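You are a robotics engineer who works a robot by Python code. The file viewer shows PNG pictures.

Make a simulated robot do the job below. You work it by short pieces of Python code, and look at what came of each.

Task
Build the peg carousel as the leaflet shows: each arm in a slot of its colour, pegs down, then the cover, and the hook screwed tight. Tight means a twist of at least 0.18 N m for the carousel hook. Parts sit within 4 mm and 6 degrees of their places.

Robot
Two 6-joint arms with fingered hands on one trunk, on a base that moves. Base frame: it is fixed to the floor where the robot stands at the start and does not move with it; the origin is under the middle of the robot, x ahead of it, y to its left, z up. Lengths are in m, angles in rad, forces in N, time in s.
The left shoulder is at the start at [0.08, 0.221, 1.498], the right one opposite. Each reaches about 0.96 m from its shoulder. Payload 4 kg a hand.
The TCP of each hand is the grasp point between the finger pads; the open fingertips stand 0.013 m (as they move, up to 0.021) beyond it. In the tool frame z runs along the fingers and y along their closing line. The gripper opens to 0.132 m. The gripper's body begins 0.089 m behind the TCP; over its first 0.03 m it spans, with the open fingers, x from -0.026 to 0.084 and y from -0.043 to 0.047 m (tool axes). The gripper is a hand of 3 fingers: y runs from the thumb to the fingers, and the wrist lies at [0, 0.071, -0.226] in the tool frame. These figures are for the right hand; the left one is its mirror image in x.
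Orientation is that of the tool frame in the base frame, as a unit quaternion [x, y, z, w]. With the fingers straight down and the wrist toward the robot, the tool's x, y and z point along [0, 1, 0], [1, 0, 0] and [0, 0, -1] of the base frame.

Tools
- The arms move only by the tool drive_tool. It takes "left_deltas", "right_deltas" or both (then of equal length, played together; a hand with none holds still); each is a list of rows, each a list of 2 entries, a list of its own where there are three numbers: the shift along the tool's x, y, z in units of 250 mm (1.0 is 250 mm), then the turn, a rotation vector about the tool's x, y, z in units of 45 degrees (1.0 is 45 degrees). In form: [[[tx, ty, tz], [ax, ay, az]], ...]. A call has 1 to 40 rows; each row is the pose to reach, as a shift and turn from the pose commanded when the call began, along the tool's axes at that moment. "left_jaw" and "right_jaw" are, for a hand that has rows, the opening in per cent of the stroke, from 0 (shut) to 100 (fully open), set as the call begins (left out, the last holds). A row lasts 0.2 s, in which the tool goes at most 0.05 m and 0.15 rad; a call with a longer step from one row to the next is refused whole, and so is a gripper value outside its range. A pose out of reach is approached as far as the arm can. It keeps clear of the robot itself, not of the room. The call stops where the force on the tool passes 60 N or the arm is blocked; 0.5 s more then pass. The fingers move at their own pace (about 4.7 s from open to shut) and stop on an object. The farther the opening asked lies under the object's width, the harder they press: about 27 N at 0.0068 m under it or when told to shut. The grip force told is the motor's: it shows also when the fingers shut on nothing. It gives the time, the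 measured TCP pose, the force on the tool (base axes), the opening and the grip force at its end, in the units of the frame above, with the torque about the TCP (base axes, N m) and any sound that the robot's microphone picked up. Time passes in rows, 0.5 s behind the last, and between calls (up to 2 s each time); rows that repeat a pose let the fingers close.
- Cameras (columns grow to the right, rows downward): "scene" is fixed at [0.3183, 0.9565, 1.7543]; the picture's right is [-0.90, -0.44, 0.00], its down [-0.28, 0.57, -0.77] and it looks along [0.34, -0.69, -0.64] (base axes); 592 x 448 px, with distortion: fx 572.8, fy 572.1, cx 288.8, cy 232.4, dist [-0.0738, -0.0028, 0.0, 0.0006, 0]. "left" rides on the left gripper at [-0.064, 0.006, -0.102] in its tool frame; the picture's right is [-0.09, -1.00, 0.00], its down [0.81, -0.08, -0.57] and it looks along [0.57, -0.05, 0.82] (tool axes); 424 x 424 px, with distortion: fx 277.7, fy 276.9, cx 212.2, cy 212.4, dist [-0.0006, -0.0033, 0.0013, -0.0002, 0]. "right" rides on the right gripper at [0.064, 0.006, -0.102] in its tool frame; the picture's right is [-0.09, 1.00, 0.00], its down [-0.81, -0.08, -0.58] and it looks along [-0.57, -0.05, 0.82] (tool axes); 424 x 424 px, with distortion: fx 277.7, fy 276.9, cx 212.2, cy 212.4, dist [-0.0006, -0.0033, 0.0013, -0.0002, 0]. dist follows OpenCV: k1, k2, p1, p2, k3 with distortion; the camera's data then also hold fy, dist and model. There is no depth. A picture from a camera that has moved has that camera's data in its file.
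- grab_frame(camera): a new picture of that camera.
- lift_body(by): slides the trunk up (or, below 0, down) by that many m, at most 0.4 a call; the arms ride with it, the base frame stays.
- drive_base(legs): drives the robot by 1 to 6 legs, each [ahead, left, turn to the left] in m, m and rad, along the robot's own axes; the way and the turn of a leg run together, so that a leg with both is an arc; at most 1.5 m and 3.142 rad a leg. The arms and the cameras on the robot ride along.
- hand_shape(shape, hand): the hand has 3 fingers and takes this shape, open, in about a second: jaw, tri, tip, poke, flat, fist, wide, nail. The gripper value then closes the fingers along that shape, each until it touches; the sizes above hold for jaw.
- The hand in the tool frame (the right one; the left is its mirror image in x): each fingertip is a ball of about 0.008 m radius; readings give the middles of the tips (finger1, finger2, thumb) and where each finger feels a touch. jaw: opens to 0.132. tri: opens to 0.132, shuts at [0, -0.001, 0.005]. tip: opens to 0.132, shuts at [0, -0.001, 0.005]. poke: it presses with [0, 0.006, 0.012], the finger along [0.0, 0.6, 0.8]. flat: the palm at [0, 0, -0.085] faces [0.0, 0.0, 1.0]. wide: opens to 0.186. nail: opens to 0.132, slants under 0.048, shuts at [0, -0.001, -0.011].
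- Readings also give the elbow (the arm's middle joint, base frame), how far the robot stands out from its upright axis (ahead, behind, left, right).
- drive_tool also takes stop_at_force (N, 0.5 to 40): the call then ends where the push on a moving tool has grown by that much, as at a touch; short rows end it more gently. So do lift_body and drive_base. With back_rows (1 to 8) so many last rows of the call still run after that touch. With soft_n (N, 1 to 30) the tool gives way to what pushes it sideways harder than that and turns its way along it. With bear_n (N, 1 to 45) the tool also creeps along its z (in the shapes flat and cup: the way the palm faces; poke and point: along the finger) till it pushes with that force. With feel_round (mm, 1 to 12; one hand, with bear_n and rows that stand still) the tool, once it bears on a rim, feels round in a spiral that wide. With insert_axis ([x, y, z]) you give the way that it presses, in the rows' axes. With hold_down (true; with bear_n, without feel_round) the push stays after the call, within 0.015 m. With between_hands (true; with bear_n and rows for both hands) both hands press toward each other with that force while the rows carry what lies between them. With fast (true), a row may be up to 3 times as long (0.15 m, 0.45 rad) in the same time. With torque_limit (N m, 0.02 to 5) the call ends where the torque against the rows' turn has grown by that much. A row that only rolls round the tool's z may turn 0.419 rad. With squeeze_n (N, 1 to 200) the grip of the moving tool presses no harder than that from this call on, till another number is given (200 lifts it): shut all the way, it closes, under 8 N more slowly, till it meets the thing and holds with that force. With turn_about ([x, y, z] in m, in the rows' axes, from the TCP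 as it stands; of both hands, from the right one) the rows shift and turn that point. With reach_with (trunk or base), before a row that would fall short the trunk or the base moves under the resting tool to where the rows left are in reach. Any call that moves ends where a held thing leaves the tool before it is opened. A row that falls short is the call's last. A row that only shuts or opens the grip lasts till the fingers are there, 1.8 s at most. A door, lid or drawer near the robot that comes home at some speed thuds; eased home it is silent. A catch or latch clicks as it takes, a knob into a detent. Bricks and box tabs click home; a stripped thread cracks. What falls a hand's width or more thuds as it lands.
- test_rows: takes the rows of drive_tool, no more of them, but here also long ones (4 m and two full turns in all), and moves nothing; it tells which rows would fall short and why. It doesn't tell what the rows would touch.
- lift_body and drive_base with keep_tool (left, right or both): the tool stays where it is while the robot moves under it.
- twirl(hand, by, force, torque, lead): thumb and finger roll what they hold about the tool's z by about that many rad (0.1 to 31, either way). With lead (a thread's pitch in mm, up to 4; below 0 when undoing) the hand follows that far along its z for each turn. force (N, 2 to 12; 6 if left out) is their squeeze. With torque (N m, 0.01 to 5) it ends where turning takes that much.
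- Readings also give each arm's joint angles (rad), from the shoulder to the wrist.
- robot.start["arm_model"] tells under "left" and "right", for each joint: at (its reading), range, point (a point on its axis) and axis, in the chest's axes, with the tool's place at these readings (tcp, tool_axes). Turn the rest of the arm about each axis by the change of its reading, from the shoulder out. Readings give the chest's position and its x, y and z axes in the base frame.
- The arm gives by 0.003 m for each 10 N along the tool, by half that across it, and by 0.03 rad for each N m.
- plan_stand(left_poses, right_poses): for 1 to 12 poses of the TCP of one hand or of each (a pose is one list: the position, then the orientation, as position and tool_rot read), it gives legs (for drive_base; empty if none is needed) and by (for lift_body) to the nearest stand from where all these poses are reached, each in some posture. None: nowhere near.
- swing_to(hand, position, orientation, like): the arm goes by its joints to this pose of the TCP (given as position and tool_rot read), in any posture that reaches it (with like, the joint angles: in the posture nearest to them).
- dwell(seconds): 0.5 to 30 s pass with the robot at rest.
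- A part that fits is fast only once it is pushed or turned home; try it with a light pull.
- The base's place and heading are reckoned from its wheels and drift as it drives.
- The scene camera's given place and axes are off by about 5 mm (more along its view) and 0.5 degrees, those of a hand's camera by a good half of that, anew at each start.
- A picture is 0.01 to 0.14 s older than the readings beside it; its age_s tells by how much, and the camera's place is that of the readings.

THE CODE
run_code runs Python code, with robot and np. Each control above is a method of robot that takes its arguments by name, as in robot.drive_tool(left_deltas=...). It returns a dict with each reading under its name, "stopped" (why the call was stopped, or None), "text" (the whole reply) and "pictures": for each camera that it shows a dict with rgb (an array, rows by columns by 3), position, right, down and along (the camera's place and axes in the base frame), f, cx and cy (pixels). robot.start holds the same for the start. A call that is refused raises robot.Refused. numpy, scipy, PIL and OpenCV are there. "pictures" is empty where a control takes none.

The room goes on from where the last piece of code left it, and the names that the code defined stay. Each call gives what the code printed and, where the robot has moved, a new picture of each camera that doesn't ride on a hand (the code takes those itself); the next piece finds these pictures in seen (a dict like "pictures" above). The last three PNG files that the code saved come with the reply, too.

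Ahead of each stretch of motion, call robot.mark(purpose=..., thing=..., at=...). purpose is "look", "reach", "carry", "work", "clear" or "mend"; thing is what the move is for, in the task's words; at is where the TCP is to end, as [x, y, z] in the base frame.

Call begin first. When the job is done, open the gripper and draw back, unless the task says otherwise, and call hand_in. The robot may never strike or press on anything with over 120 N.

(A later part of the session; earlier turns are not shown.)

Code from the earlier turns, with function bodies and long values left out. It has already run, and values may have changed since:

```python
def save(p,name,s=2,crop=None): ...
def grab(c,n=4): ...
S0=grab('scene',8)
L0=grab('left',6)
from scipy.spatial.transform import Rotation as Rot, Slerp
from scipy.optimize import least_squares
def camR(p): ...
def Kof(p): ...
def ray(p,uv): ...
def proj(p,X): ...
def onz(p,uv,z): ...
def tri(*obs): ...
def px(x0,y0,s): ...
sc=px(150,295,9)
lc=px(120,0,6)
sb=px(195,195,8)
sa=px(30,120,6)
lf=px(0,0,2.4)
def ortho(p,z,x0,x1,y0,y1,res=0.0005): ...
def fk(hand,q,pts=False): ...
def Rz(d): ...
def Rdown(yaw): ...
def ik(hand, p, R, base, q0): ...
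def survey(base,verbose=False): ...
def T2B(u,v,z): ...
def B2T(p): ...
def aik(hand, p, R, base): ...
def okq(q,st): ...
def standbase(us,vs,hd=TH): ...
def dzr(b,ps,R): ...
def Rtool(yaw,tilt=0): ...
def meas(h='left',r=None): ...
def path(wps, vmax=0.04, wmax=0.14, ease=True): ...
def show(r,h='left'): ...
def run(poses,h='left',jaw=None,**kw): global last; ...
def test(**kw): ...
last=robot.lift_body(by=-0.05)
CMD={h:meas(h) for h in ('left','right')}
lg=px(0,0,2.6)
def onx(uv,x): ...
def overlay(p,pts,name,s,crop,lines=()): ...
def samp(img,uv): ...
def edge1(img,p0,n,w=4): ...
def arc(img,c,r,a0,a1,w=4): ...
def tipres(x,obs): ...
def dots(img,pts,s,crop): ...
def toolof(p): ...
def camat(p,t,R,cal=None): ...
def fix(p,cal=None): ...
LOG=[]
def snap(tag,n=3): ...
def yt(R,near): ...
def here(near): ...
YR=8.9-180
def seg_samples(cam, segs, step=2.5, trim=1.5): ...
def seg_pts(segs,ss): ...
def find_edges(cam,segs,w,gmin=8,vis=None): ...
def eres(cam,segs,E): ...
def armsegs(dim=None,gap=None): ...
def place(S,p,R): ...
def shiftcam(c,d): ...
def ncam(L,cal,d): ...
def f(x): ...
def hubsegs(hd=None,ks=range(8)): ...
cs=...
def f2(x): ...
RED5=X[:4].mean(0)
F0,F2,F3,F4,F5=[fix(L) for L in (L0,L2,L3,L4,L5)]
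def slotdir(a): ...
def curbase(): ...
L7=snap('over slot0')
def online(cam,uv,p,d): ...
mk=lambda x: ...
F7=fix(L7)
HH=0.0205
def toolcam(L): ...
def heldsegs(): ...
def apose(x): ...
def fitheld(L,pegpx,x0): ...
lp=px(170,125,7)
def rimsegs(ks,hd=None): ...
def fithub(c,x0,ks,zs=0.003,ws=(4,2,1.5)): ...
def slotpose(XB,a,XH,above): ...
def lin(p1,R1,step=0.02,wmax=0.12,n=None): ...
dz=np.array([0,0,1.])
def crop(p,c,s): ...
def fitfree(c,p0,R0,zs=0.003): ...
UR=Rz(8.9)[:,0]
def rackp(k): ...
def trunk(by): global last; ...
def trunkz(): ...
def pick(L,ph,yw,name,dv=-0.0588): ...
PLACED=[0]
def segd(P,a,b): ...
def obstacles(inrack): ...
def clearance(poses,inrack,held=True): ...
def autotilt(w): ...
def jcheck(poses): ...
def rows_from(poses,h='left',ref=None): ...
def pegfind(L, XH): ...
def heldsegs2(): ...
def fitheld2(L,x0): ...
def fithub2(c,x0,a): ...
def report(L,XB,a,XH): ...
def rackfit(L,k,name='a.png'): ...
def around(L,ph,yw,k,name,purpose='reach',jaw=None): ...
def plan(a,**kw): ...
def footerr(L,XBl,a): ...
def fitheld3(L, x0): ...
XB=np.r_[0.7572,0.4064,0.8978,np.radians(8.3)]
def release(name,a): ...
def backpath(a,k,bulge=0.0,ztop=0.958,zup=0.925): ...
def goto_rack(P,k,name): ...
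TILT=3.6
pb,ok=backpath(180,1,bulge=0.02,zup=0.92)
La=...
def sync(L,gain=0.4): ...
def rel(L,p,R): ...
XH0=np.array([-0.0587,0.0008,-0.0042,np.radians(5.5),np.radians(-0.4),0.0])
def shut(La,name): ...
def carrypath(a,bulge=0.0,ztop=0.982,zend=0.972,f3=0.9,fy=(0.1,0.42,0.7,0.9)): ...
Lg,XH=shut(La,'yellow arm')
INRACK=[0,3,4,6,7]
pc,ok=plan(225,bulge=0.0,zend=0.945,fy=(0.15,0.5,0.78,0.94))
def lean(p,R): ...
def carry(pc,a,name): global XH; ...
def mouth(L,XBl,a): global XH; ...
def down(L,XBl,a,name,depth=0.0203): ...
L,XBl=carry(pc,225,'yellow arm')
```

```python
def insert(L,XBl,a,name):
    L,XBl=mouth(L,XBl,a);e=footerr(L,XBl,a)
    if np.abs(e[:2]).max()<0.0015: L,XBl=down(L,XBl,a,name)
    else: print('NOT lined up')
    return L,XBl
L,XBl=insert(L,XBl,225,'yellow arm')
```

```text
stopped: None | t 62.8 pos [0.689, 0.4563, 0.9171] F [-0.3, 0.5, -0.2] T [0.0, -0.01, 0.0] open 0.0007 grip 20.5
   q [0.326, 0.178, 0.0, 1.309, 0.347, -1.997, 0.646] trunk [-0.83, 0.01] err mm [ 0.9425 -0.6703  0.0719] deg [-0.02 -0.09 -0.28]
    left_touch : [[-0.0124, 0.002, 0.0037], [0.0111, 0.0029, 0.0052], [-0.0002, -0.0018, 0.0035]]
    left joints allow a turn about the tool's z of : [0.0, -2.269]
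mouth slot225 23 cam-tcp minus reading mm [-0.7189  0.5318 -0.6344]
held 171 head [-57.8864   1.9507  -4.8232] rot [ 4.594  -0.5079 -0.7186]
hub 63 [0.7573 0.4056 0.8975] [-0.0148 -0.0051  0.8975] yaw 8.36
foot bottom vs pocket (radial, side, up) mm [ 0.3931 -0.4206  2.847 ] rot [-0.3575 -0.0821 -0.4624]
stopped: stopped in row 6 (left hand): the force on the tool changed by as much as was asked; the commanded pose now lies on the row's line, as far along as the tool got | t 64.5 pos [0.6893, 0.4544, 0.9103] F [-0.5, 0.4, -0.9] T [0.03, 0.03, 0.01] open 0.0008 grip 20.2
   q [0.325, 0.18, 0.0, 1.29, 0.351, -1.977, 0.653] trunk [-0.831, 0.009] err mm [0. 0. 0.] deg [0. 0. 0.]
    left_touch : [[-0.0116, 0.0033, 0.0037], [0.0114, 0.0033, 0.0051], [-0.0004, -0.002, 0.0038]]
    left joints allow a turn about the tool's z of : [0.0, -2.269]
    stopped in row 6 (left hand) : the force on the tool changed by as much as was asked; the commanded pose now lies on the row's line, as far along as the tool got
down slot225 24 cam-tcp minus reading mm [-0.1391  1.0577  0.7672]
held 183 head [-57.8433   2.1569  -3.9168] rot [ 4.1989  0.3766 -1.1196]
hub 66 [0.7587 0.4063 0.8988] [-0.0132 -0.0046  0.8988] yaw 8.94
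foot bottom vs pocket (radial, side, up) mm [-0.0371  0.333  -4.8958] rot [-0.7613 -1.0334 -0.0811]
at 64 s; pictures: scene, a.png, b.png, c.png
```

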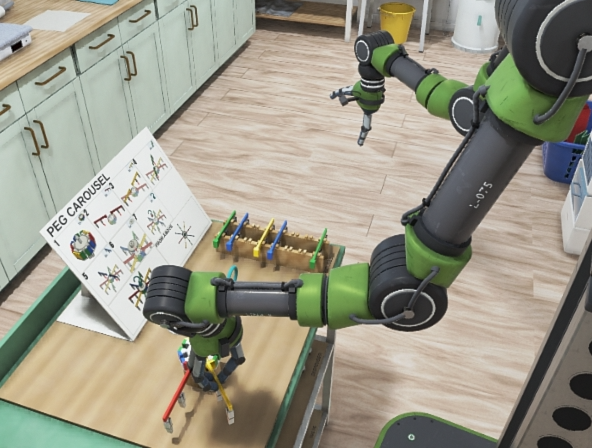

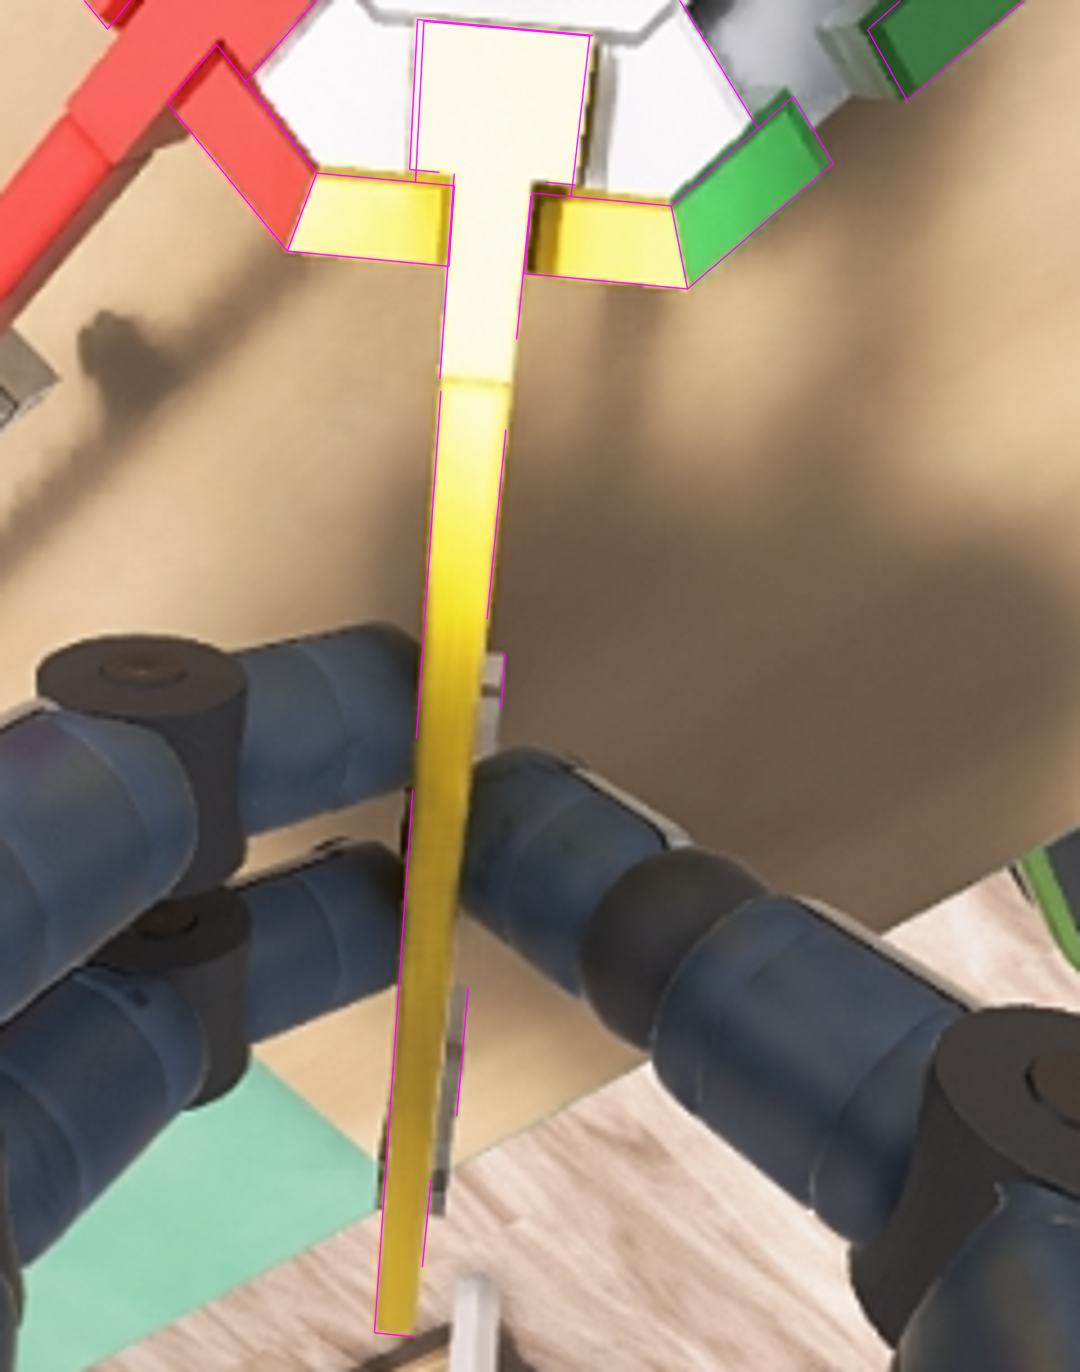

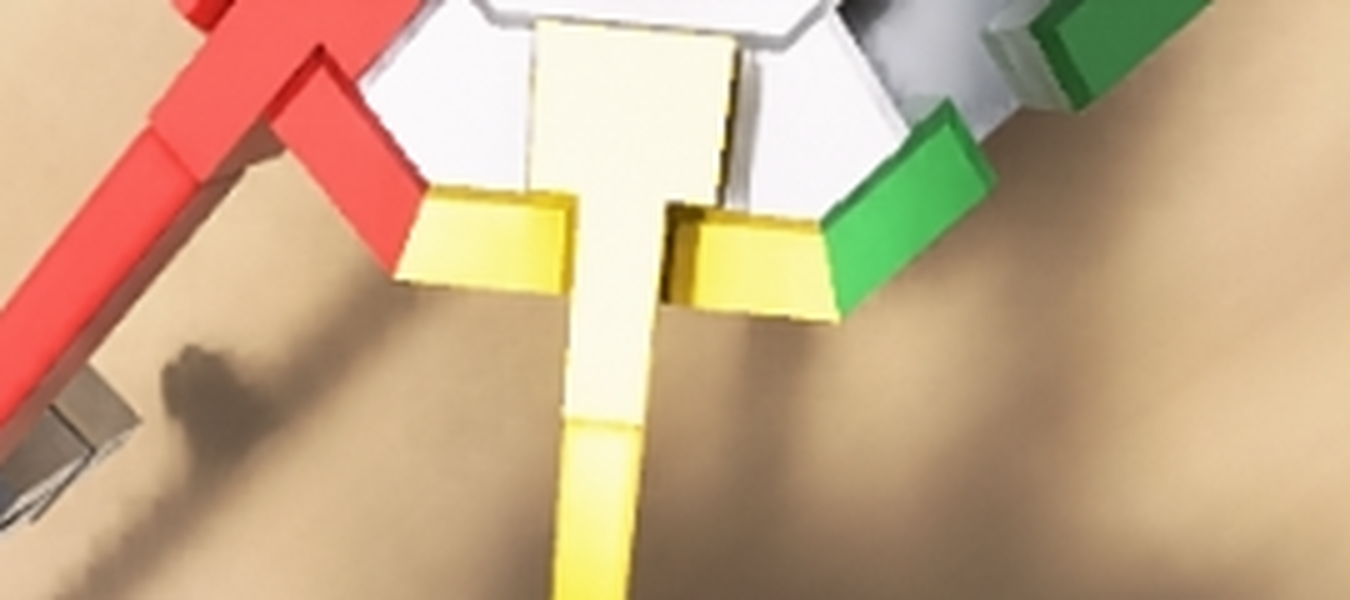

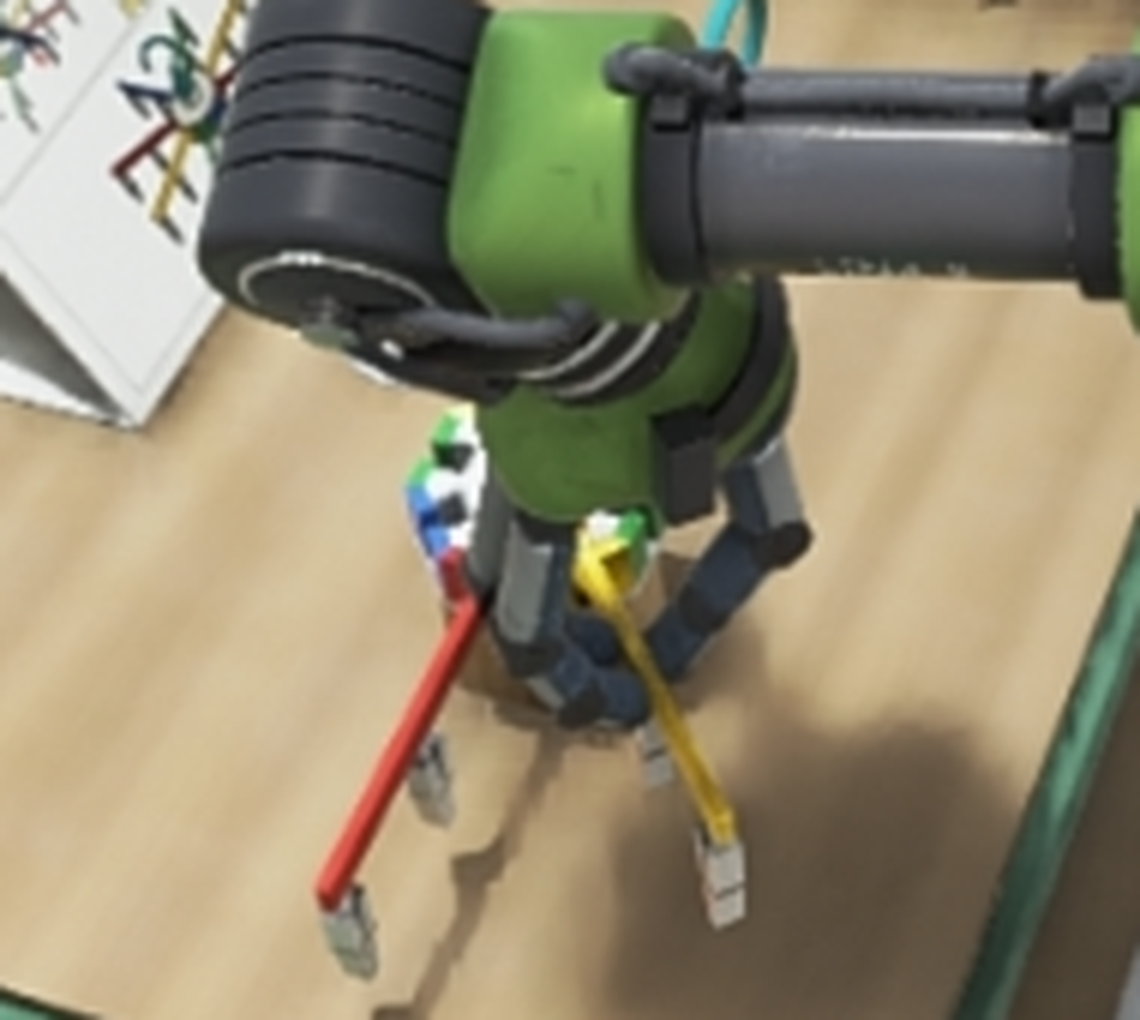

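```python
def more(L,XBl,a,name,f=4):
    global XH
    XH=fitheld3(L,XH);e=footerr(L,XBl,a);p,R=CMD['left'];D=e[2]+0.0205+max(0,XH[4])*0.059;Rs=Rz(8.3-90+a);c=-Rs@np.r_[e[:2]+[0.0001,0.0001],0]
    robot.mark(purpose='work',thing=name,at=(p-dz*D).tolist())
    ds=[d for d in np.arange(0.003,D-0.003,0.004)]+[D-0.002,D]
    run([(p+c-dz*d,R) for d in ds if d>0],stop_at_force=f)
    L=snap(f'down slot{a}');sync(L);Xd=fitheld3(L,XH);XBl=fithub2(fix(L),XB,a);report(L,XBl,a,Xd);return L,XBl
L,XBl=more(L,XBl,225,'yellow arm')
```

```text
held 183 head [-57.8433   2.1569  -3.9168] rot [ 4.1989  0.3766 -1.1196]
stopped: None | t 65.9 pos [0.6904, 0.4557, 0.8952] F [-2.5, 1.3, 0.4] T [0.03, -0.01, 0.02] open 0.0008 grip 19.9
   q [0.325, 0.195, 0.0, 1.22, 0.342, -1.929, 0.634] trunk [-0.831, 0.009] err mm [0.9586 0.7789 0.8786] deg [-0.02  0.03  0.04]
    left_touch : [[-0.0119, 0.0034, 0.0046], [0.0115, 0.0031, 0.0045], [-0.0003, -0.0022, 0.0036]]
    left joints allow a turn about the tool's z of : [0.349, -2.269]
down slot225 25 cam-tcp minus reading mm [-1.8773  1.7481  0.0411]
held 186 head [-57.5658   1.8508  -5.5478] rot [ 4.1284 -1.1755 -0.77  ]
hub 73 [0.7575 0.4076 0.8982] [-0.0142 -0.0032  0.8982] yaw 8.97
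foot bottom vs pocket (radial, side, up) mm [ -0.2898  -0.3142 -18.4547] rot [-0.8476  0.5266 -0.3764]
at 66 s; pictures: scene, a.png, b.png, c.png
```

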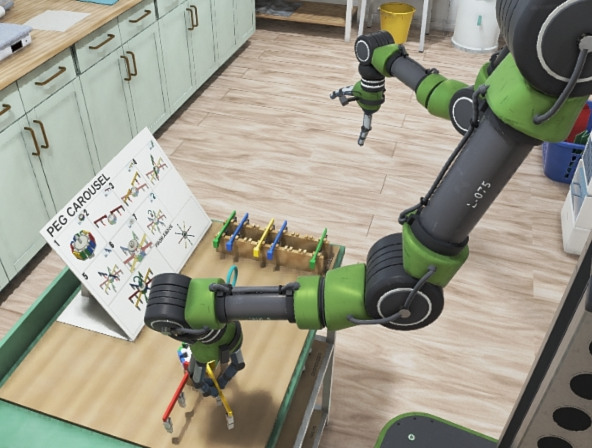

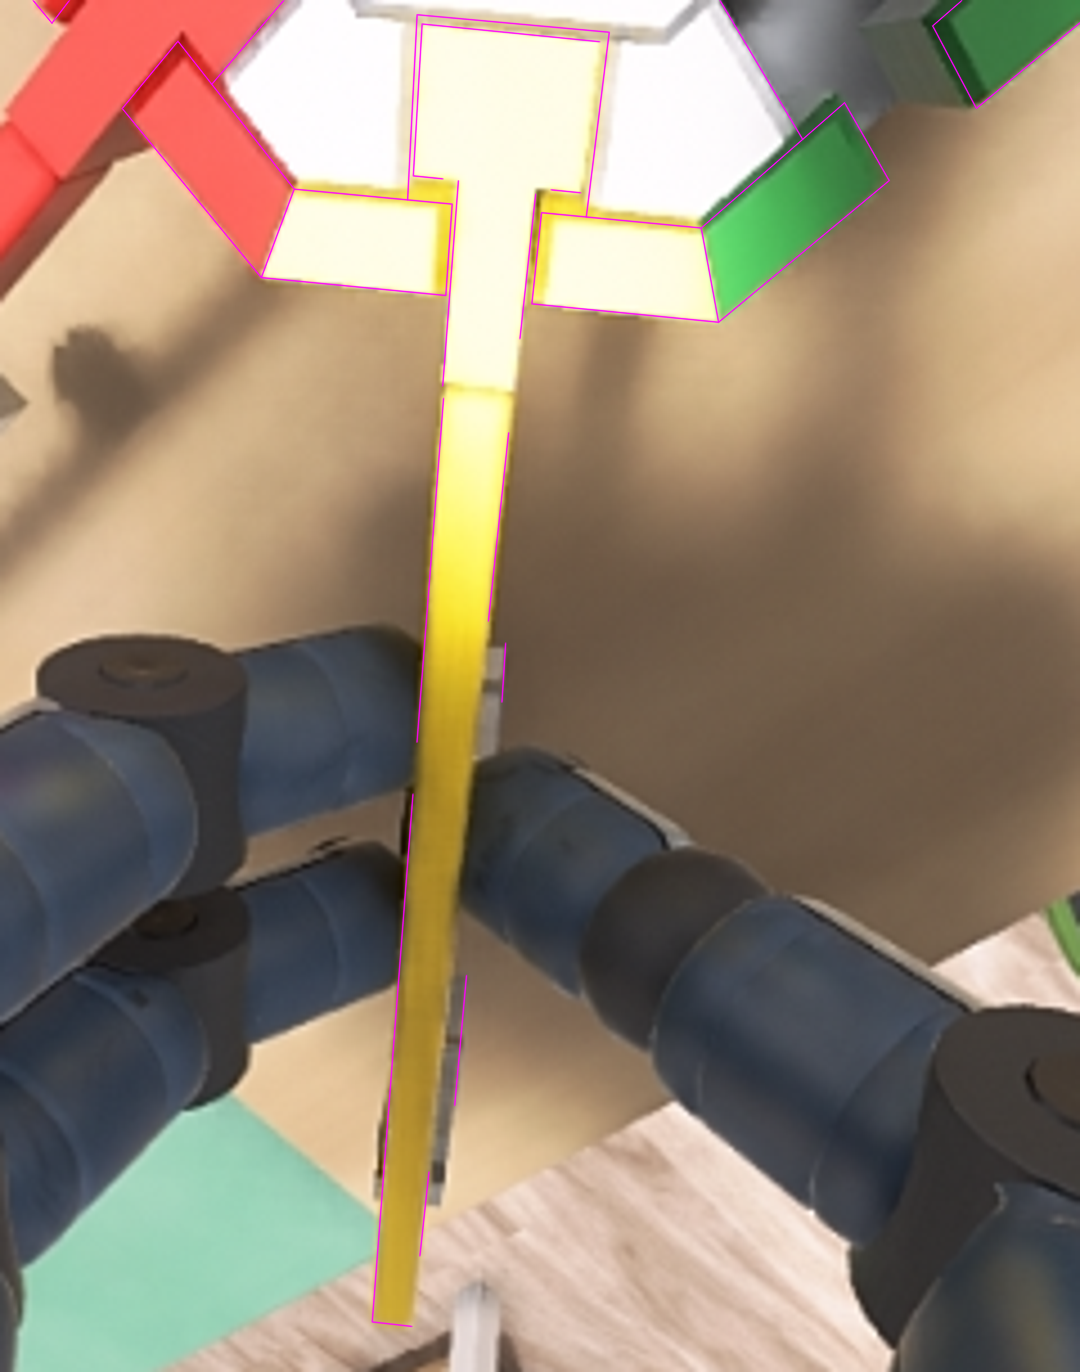

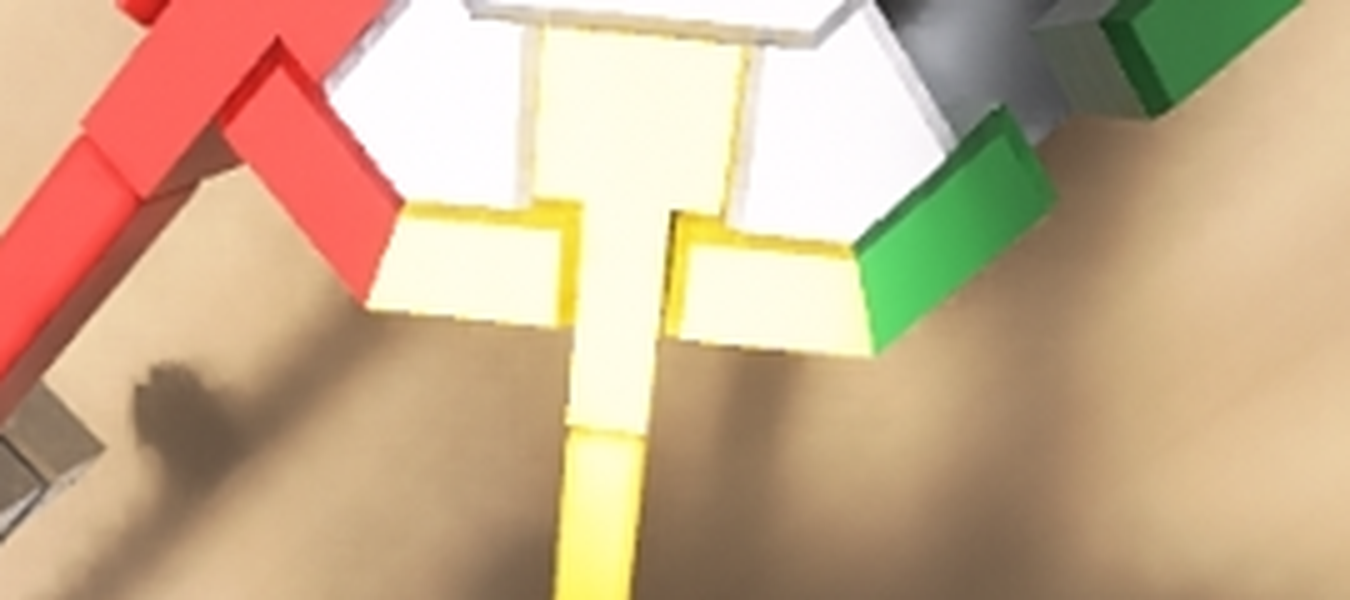

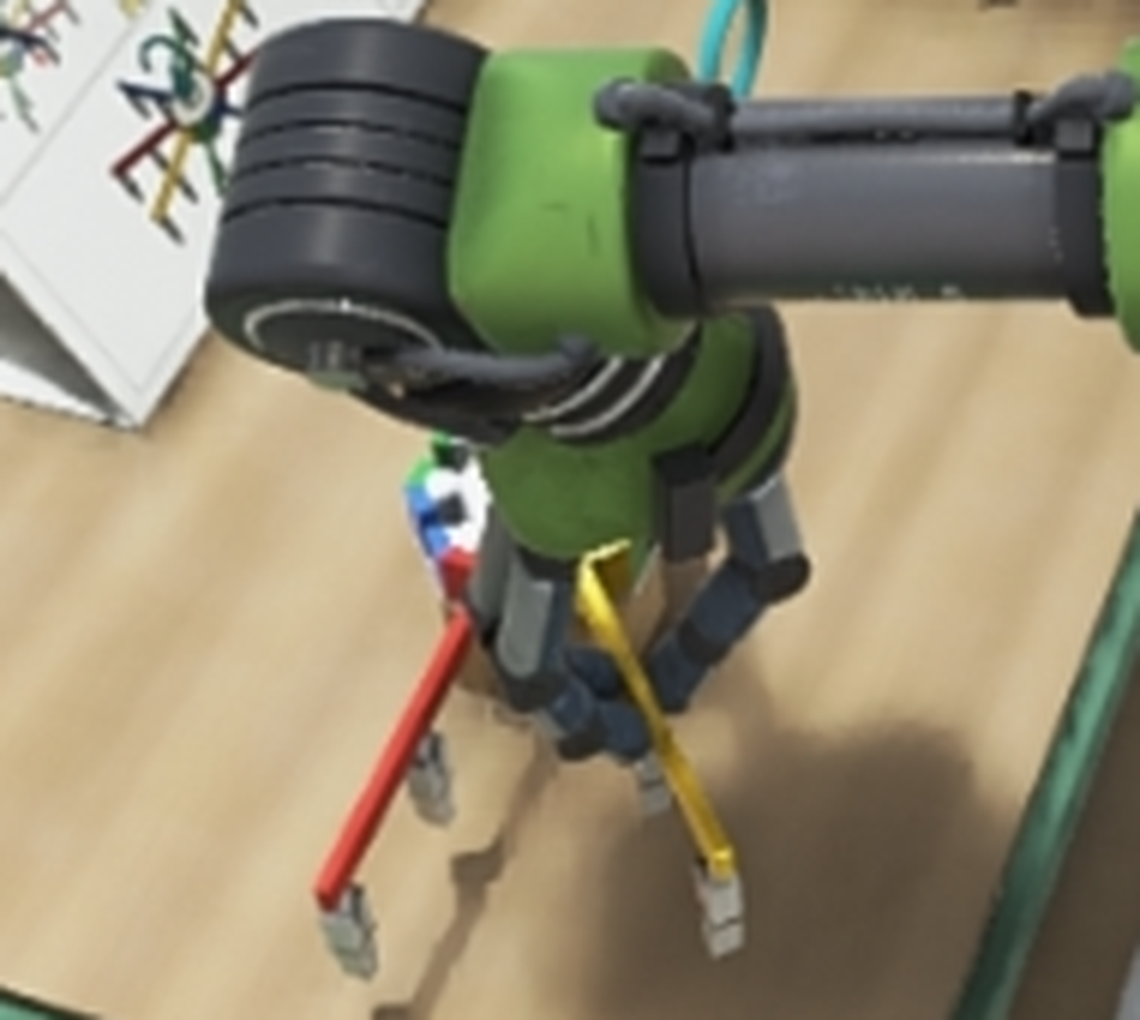

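```python
def backpath(a,k,bulge=0.0,ztop=0.958,zup=0.925,drop=0.0,fy=(0.12,0.32,0.6,0.92)):
    g=RED5+UR*0.034*(k-5)+Rz(8.9)@np.array([0,-0.0594,0.020+drop]);h=here(YR+a);h3=np.array(h[:3])
    def mid(f,fy,z,b): p=h3+(g-h3)*f+UR*b;return autotilt([p[0],p[1],z,h[3]+(YR-h[3])*fy,h[4]+(TILT-h[4])*f])
    W=[h,mid(0,0,zup,0),mid(0.12,fy[0],ztop-0.004,0.5*bulge),mid(0.3,fy[1],ztop,bulge),mid(0.55,fy[2],ztop+max(0,g[2]-ztop)*0.3,bulge),mid(0.9,fy[3],max(0.93,ztop+(g[2]-ztop)*0.88),0.1*bulge),[*g,YR,TILT]]
    print('tilts',[round(float(w[4]),1) for w in W])
    P=path(W,vmax=0.045,wmax=0.143);jcheck(P);tt=test(left_deltas=rows_from(P[:40]));print(clearance(P[1:-2],INRACK,False),tt)
    return P,tt.strip()=='every row is in reach'
def goto_rack(P,k,name,drop=0):
    robot.mark(purpose='reach',thing=name,at=(P[-1][0]-dz*(0.023+drop)).tolist())
    for P_ in ([P] if len(P)<=40 else [P[:len(P)-12],P[len(P)-12:]]):
        r=run(P_);assert r['stopped'] is None
    if drop: trunk(-drop)
    L=snap('hover '+name);sync(L,0.7 if drop else 0.4);ph,yw=rackfit(L,k)
    assert last['left_opening']>0.010 and np.abs(L['spot'][:2]).max()<0.006 and abs(L['spot'][2]-0.02)<0.005
    return around(L,ph,yw,k,name)
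def around(L,ph,yw,k,name,purpose='reach',jaw=None):
    g,Rg=rel(L,ph+Rz(yw)@np.array([-0.0004,-0.0588,-0.0036]),Rtool(yw-180,TILT))
    robot.mark(purpose=purpose,thing=name,at=g.tolist())
    run([(g+dz*0.016,Rg),(g+dz*0.007,Rg),(g+dz*0.002,Rg),(g,Rg)],jaw=jaw)
    La=snap('around '+name);sync(La);return (La,*rackfit(La,k))
Lr=release('yellow arm',225)
pb,ok=backpath(225,4,bulge=-0.015,zup=0.92,ztop=0.94,drop=0.062)
if ok:
    La,ph,yw=goto_rack(pb,4,'yellow arm',drop=0.062)
    save(La['S'],'c.png',6,(110,270,300,440))
```

```text
stopped: None | t 66.6 pos [0.6898, 0.4551, 0.8972] F [-0.2, -0.6, 0.1] T [0.01, 0.01, 0.01] open 0.0055 grip 0.1
   q [0.325, 0.194, 0.0, 1.229, 0.344, -1.932, 0.634] trunk [-0.831, 0.009] err mm [ 0.4906 -0.4823  0.659 ] deg [-0.06 -0.05  0.02]
    left joints allow a turn about the tool's z of : [0.349, -2.269]
released slot225 26 cam-tcp minus reading mm [-1.1334 -0.0141 -1.6557]
tilts [4.9, 8.9, 17.7, 18.5, 4.2, 3.7, 3.6]
rows 31 q5 min -1.966 q6 -2.14 0.66 stretch left 0.0252
{'stud': 0.031, 'arm0': 0.039, 'arm180': 0.038, 'arm225': 0.023, 'rack0': 0.115, 'rack3': 0.065, 'rack4': 0.063, 'rack6': 0.083, 'rack7': 0.107, 'hook': 0.05} every row is in reach
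stopped: None | t 74.2 pos [0.8221, 0.0238, 0.9638] F [-0.4, -0.5, 0.8] T [0.01, 0.0, 0.01] open 0.0119 grip 0.1
   q [-0.628, 0.588, 0.0, 0.824, -0.517, -0.997, -2.164] trunk [-0.831, 0.009] err mm [-1.3957 -0.7054  4.1685] deg [-0.23  0.28  0.11]
    left joints allow a turn about the tool's z of : [0.524, -0.524]
stopped: None | t 75.6 pos [0.8219, 0.024, 0.902] F [0.0, 0.0, 0.6] T [0.03, -0.02, -0.01] open 0.0119 grip 0.0
   q [-0.63, 0.59, 0.0, 0.822, -0.517, -0.997, -2.166] trunk [-0.769, 0.071] err mm [-0.7979 -0.2527  2.1842] deg [-0.14  0.21  0.11]
hover yellow arm 27 cam-tcp minus reading mm [ 0.5091  0.1936 -1.1259]
rack fit 186 off mm [-0.3404 -0.7607 -0.1888] yaw 8.83 grip spot in tool [-0.0674 -2.3742 23.3213]
stopped: None | t 76.9 pos [0.8228, 0.0228, 0.8746] F [0.7, 0.0, 2.0] T [0.01, 0.02, 0.04] open 0.0124 grip 0.0
   q [-0.632, 0.632, 0.0, 0.667, -0.562, -0.89, -2.094] trunk [-0.769, 0.071] err mm [ 0.6912 -1.324   0.5443] deg [-0.22 -0.04 -0.29]
    left_touch : [[-0.0109, 0.0326, -0.0003], [0.0117, 0.0323, -0.0006], None]
    left joints allow a turn about the tool's z of : [0.524, -0.349]
around yellow arm 28 cam-tcp minus reading mm [-0.5513  0.2506  0.6769]
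rack fit 183 off mm [-0.8636 -0.6521  0.6118] yaw 8.9 grip spot in tool [-1.1846 -0.4009 -3.0021]
at 77 s; pictures: scene, a.png, c.png
```

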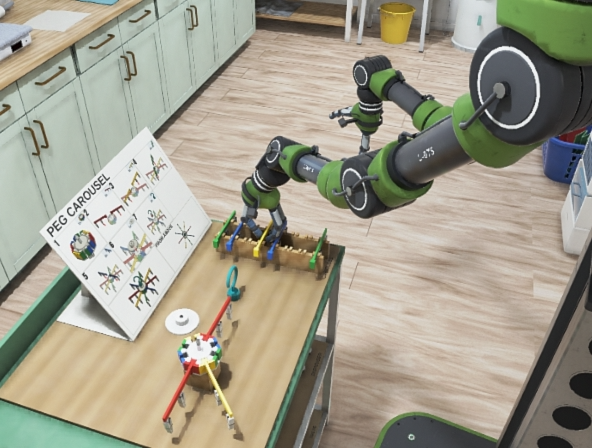

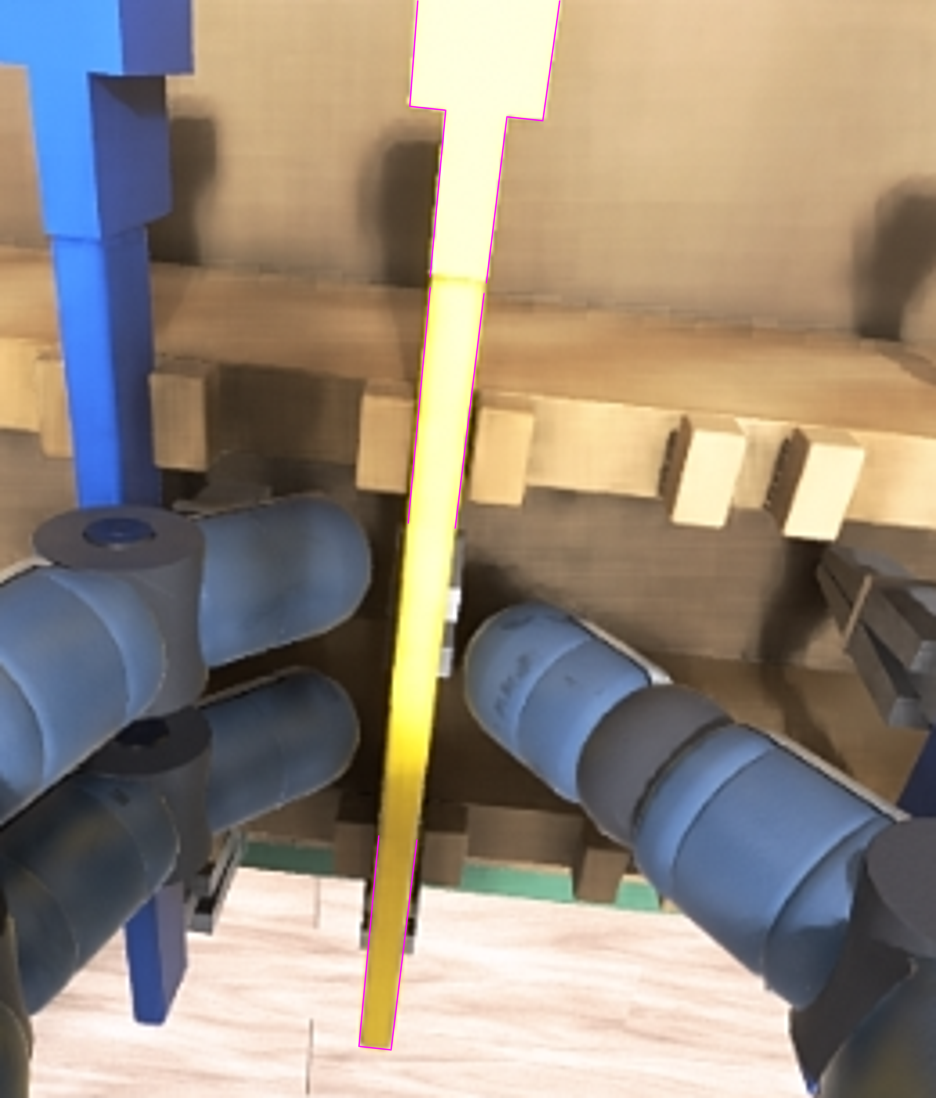

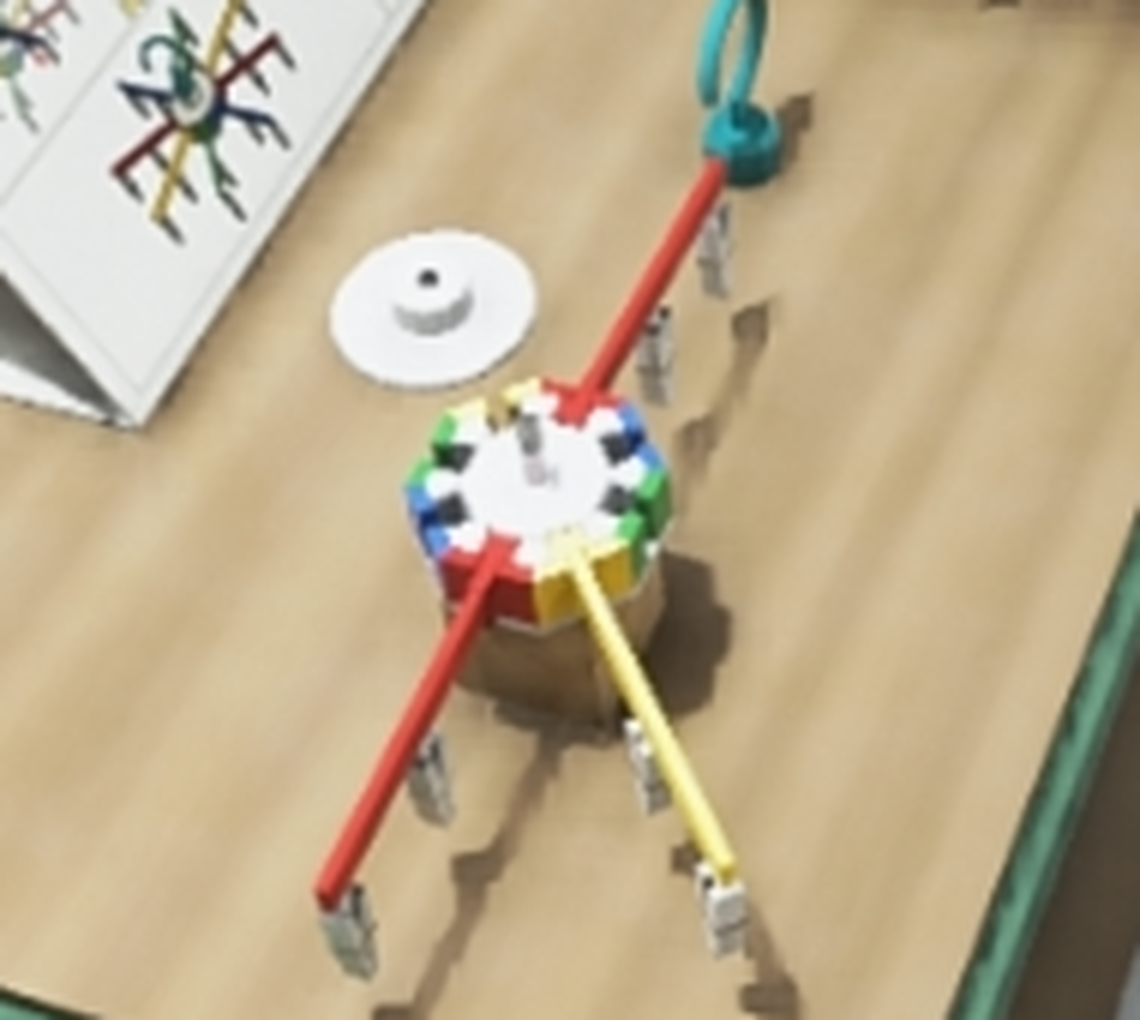

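```python
def circ(c,r,z,a0=0,a1=360,n=24):
    a=np.radians(np.linspace(a0,a1,n+1));P_=np.stack([c[0]+r*np.cos(a),c[1]+r*np.sin(a),np.full(n+1,z)],1);return np.stack([P_[:-1],P_[1:]],1)
save(np.hstack([crop(L7,(290,115,400,215),6),crop(LOG[4],(300,120,424,220),6)]),'a.png',1)
save(np.hstack([crop(LOG[7],(304,120,424,240),5),crop(L0,(125,110,195,190),7.5)]),'b.png',1)
# register scene camera to present frame with hub + rack heads
S=S0;obs=[(RED5+UR*0.034*(k-5)+np.array([-0.0004,-0.0004,0]),sb(*h)) for k,h in zip(range(7,-1,-1),[(168,367),(274,390),(383,411),(490,432),(600,456),(711,480),(824,501),(940,524)])]
for c_,an in zip(cs,[22.5,-22.5,-67.5,-112.5,-157.5,67.5,112.5]): obs.append((np.array([0.757,0.407,0.8975])+Rz(8.8-90+an)[:,0]*0.0385/np.cos(np.pi/8),c_[0]))
def scam(S,x):
    c=dict(S);c['position']=S['position']+x[:3];c['right'],c['down'],c['along']=(Rot.from_rotvec(x[3:6]).as_matrix()@camR(S)).T;return c
s=least_squares(lambda x:np.r_[(proj(scam(S0,x),np.array([o[0] for o in obs]))-np.array([o[1] for o in obs])).ravel()/0.4,(x[:3]-[-0.011,-0.007,0])/0.007,x[3:]/0.009],np.zeros(6),x_scale=0.001)
SC=s.x;print(SC,s.fun.std());SS=scam(S0,SC)
print('cover hole',tri((SS,sc(282,191)),(F7,lg(902,459))))
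# L0 in the present frame
xh=fithub(F0,np.r_[0.7684,0.4161,0.895,np.radians(9)],range(8),zs=0.003)
Q=np.array([onz(F0,p_[1],0.8975) for p_ in cs]);d0=np.mean([o[0] for o in obs[8:]],0)-Q.mean(0);print(d0);G0=shiftcam(F0,d0)
print('cover hole',tri((G0,lc(197,930)),(F7,lg(902,459))),tri((G0,lc(197,930)),(SS,sc(282,191))),tri((G0,lc(197,930)),(SS,sc(282,191)),(F7,lg(902,459))))
print('leaflet corner',tri((SS,sa(622,1325)),(G0,lf(310,476))))
```

```text
[-0.0237 -0.0004 -0.0034 -0.0096 -0.0058  0.0047] 0.8490093157962975
cover hole (array([0.8752, 0.3073, 0.8363]), [0.0008, 0.0008])
hub [0.7672 0.4135 0.8961] [-0.0036  0.0011  0.8961] yaw 9.11 rms 1.17 49
[-0.0098 -0.0047  0.    ]
cover hole (array([0.8792, 0.3035, 0.8266]), [0.0, 0.0]) (array([0.8794, 0.3027, 0.8285]), [0.0014, 0.0014]) (array([0.8792, 0.3031, 0.8281]), [0.001, 0.0018, 0.0011])
leaflet corner (array([0.9394, 0.3966, 0.814 ]), [0.0012, 0.0012])
at 77 s; pictures: a.png, b.png
```

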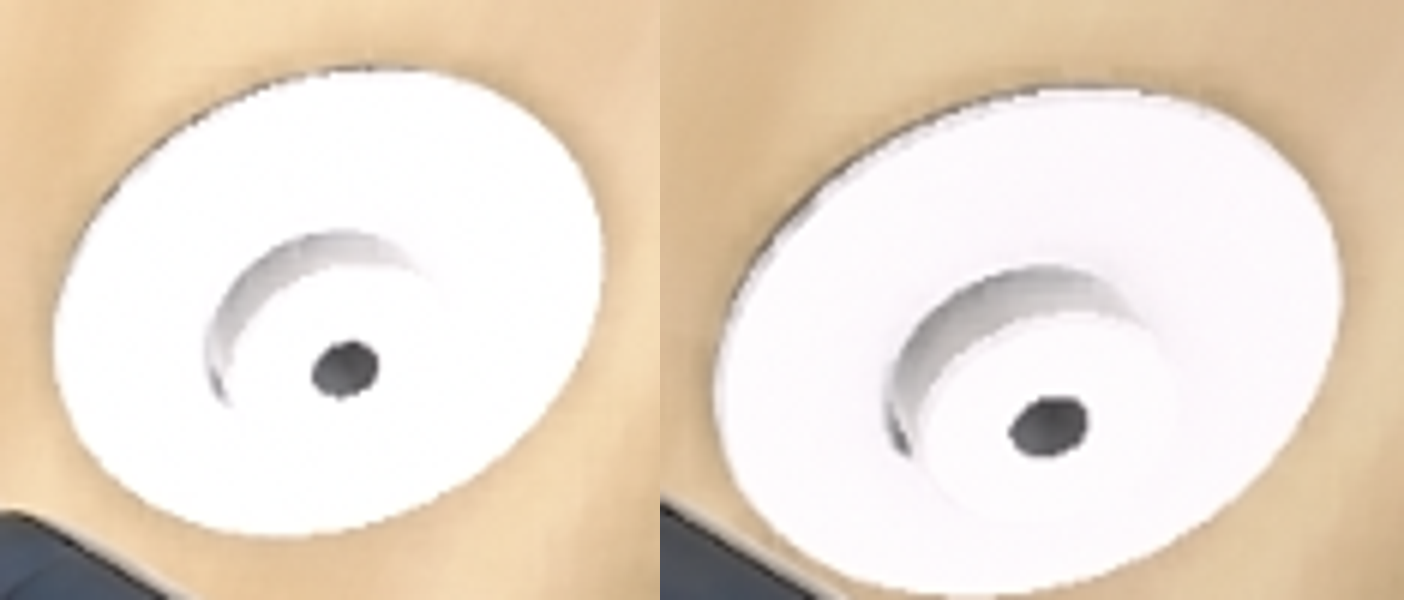

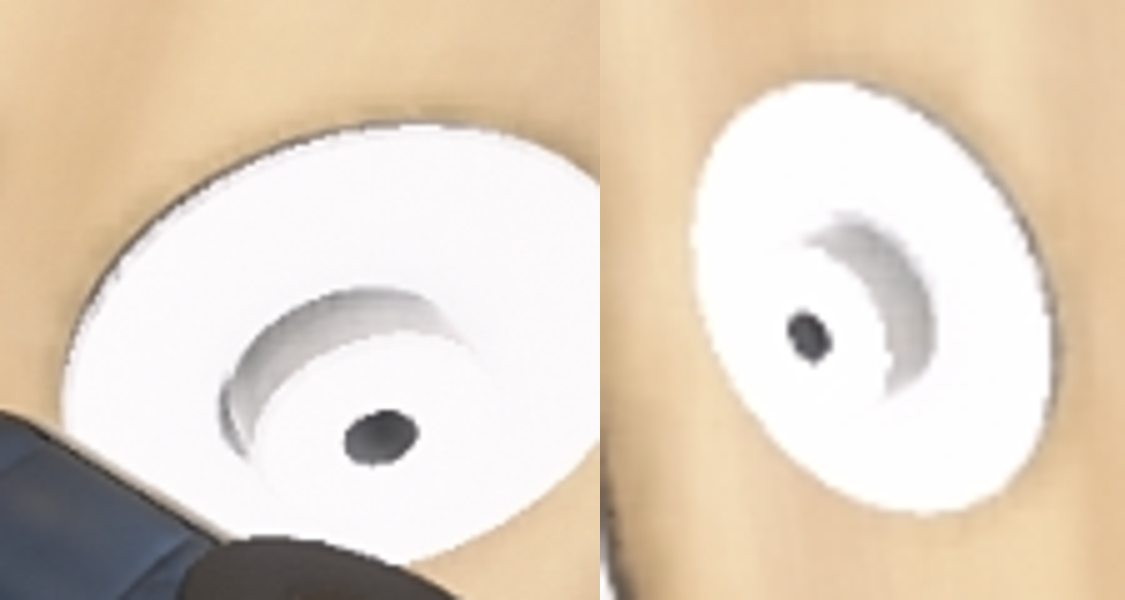

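```python
F8=fix(LOG[4]);F11=fix(LOG[7]);c7=px(290,115,6);c8=px(300-110,120,6);c11=px(304,120,5);c0=px(125-80,110,7.5)
print(tri((F7,c7(345,369)),(F8,c8(1048,427)),(F11,c11(381,437))),tri((F7,c7(345,369)),(F8,c8(1048,427)),(F11,c11(381,437)),(G0,c0(809,337))))
cams=[F7,F8,F11,G0]
rim=[[c7(*p_) for p_ in [(605,260),(560,400),(450,495),(290,535),(130,485),(55,360)]],[c8(*p_) for p_ in [(1342,290),(1280,445),(1150,550),(960,595),(780,530)]],[c11(*p_) for p_ in [(595,455),(520,520),(420,560)]],[c0(*p_) for p_ in [(820,79),(735,118),(692,220),(720,350),(800,460),(920,514)]]]
rimb=[[c7(*p_) for p_ in [(380,65),(250,95),(130,185)]],[c8(*p_) for p_ in [(1060,86),(900,130),(780,225)]],[c11(*p_) for p_ in [(400,120),(240,165),(110,270)]],[c0(*p_) for p_ in [(930,120),(1020,225),(1058,350)]]]
kb=[[c7(*p_) for p_ in [(345,229),(265,258),(207,350)]],[c8(*p_) for p_ in [(1050,264),(950,300),(885,400)]],[c11(*p_) for p_ in [(370,286),(280,320),(221,410)]],[c0(*p_) for p_ in [(850,213),(910,250),(937,325)]]]
kt=[[c7(*p_) for p_ in [(365,263),(285,292),(230,370)]],[c8(*p_) for p_ in [(1080,310),(980,345),(918,430)]],[c11(*p_) for p_ in [(410,330),(320,362),(257,440)]],[c0(*p_) for p_ in [(810,243),(862,285),(888,355)]]]
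hole=[c7(345,369),c8(1048,427),c11(381,437),c0(809,337)]
def fc(x):
    o=[]
    for i,c in enumerate(cams):
        for P_,z,r in ((rim[i],x[2]+x[3],x[5]),(rimb[i],x[2],x[5]),(kb[i],x[2]+x[3],x[6]),(kt[i],x[2]+x[4],x[6])):
            o+=[np.linalg.norm(onz(c,q,z)[:2]-x[:2])-r for q in P_]
        o+=list((onz(c,hole[i],x[2]+x[4])[:2]-x[:2])*2)
    return np.array(o)*1000
s=least_squares(fc,[0.879,0.303,0.808,0.003,0.018,0.037,0.015],x_scale=0.001);COV=s.x;print(COV,s.fun.std())
print('hole dia',np.linalg.norm(onz(F8,c8(1009,432),COV[2]+COV[4])-onz(F8,c8(1088,421),COV[2]+COV[4])))
print('cover in slot45 frame',Rz(8.9-90+45).T@(np.r_[COV[:2],COV[2]+COV[4]]-XB[:3]))
# real peg bottom of hung arms
print('inner peg bottom of red180',tri((fix(LOG[22]),px(100,0,5)(207,398)),(fix(LOG[25]),px(100,0,5)(105,447)),(SS,px(110,270,6)(445,822))))
print('tip top of red0',tri((F11,px(130,0,4)(287,1148)),(SS,px(110,270,6)(724,166))), 'outer peg',tri((F11,px(130,0,4)(366,842)),(SS,px(110,270,6)(724,297))))
print('hook',tri((F7,lp(452,890)),(G0,lc(495,335))),tri((F7,lg(590,800)),(G0,lc(215,290))))
print('leaflet top-left',[onz(SS,sa(57,668),z) for z in (1.0,1.05,1.1)],'bottom right',onz(SS,sa(1093,617),0.812))
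```

```text
(array([0.8728, 0.3079, 0.8392]), [0.0007, 0.0007, 0.0004]) (array([0.8792, 0.3031, 0.8277]), [0.0009, 0.0005, 0.0016, 0.0007])
[0.8798 0.3027 0.8095 0.0036 0.0174 0.0367 0.0156] 1.283754020266237
hole dia 0.008899263350069714
cover in slot45 frame [ 0.1601 -0.0115 -0.0709]
inner peg bottom of red180 (array([0.7415, 0.4928, 0.8334]), [0.001, 0.001, 0.0014])
tip top of red0 (array([0.7794, 0.2555, 0.8915]), [0.0013, 0.0013]) outer peg (array([0.7821, 0.2599, 0.8243]), [0.0007, 0.0007])
hook (array([0.817 , 0.1879, 0.829 ]), [0.0001, 0.0001]) (array([0.8176, 0.1804, 0.8943]), [0.0004, 0.0004])
leaflet top-left [array([1.1811, 0.359 , 1.    ]), array([1.122 , 0.3987, 1.05  ]), array([1.063 , 0.4385, 1.1   ])] bottom right [ 1.0097 -0.0246  0.812 ]
at 77 s; pictures: none, as the robot has not moved
```

```python
XB=np.r_[0.7576,0.4064,0.8978,np.radians(8.9)]
Lg,XH=shut(La,'yellow arm');INRACK=[0,3,6,7]
def gripok(): 
    t=last.get('left_touch');return t is not None and all(a is not None for a in t) and last['left_grip_force']>15 and XH[2]<-0.002
assert gripok()
pc,ok=plan(45,bulge=0.0,ztop=0.975,zend=0.945)
if ok and min(clearance(pc,INRACK).values())>0.008: L,XBl=carry(pc,45,'yellow arm')
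```

```text
stopped: None | t 78.4 pos [0.8218, 0.0244, 0.8745] F [0.7, 0.0, 0.7] T [-0.03, -0.05, 0.02] open 0.0015 grip 19.7
   q [-0.63, 0.63, 0.0, 0.667, -0.564, -0.888, -2.094] trunk [-0.769, 0.071] err mm [-0.8882  0.6711  0.2664] deg [-0.18 -0.11 -0.23]
    left_mean force : [1.17, -0.05, 0.13]
    left_touch : [[-0.0123, 0.0022, 0.0035], [0.011, 0.0018, 0.0047], [-0.0002, -0.0033, 0.0037]]
    right_mean force : [-0.27, -0.04, 0.04]
    left joints allow a turn about the tool's z of : [0.524, -0.349]
[[-0.012, 0.0085, 0.004], [0.0119, 0.0078, 0.0046], [-0.0004, -0.0095, 0.003]]
grip yellow arm 29 cam-tcp minus reading mm [ 0.2124 -0.3534 -1.9487]
held 148 head [-58.5107   0.7693  -9.9114] rot [ 4.1895 -3.5754 -0.3969]
tilts [3.6, 4.6, 3.9, 4.1, 4.2, 4.2, 4.2, 4.2] extra 0
rows 14 q5 min -1.418 q6 -2.32 -2.05 stretch left 0.0178
{'stud': 0.024, 'arm0': 0.027, 'arm180': 0.06, 'arm225': 0.065, 'rack0': 0.114, 'rack3': 0.012, 'rack6': 0.045, 'rack7': 0.072, 'hook': 0.019} every row is in reach
stopped: None | t 82.1 pos [0.8278, 0.3544, 0.9214] F [0.7, 0.0, -0.1] T [0.0, 0.0, 0.01] open 0.0016 grip 20.3
   q [-0.072, 0.271, 0.0, 1.375, -0.511, -1.272, -2.054] trunk [-0.769, 0.071] err mm [ 0.3493 -0.7796  2.8613] deg [0.02 0.28 0.19]
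    left_touch : [[-0.0123, 0.0031, 0.004], [0.0116, 0.0012, 0.0056], [0.0002, -0.0031, 0.0037]]
    left joints allow a turn about the tool's z of : [0.698, -1.571]
hover slot45 30 cam-tcp minus reading mm [-1.0104 -0.5734 -0.6056]
held 119 head [-58.7837   1.5476 -10.0764] rot [ 3.5183 -3.7539 -1.1976]
hub 60 [0.7576 0.4054 0.8988] [-0.0144 -0.0053  0.8988] yaw 8.96
foot bottom vs pocket (radial, side, up) mm [-0.7324 -2.01    8.0025] rot [-0.8345  0.2486  0.9359]
at 82 s; pictures: scene, a.png, b.png, c.png
```

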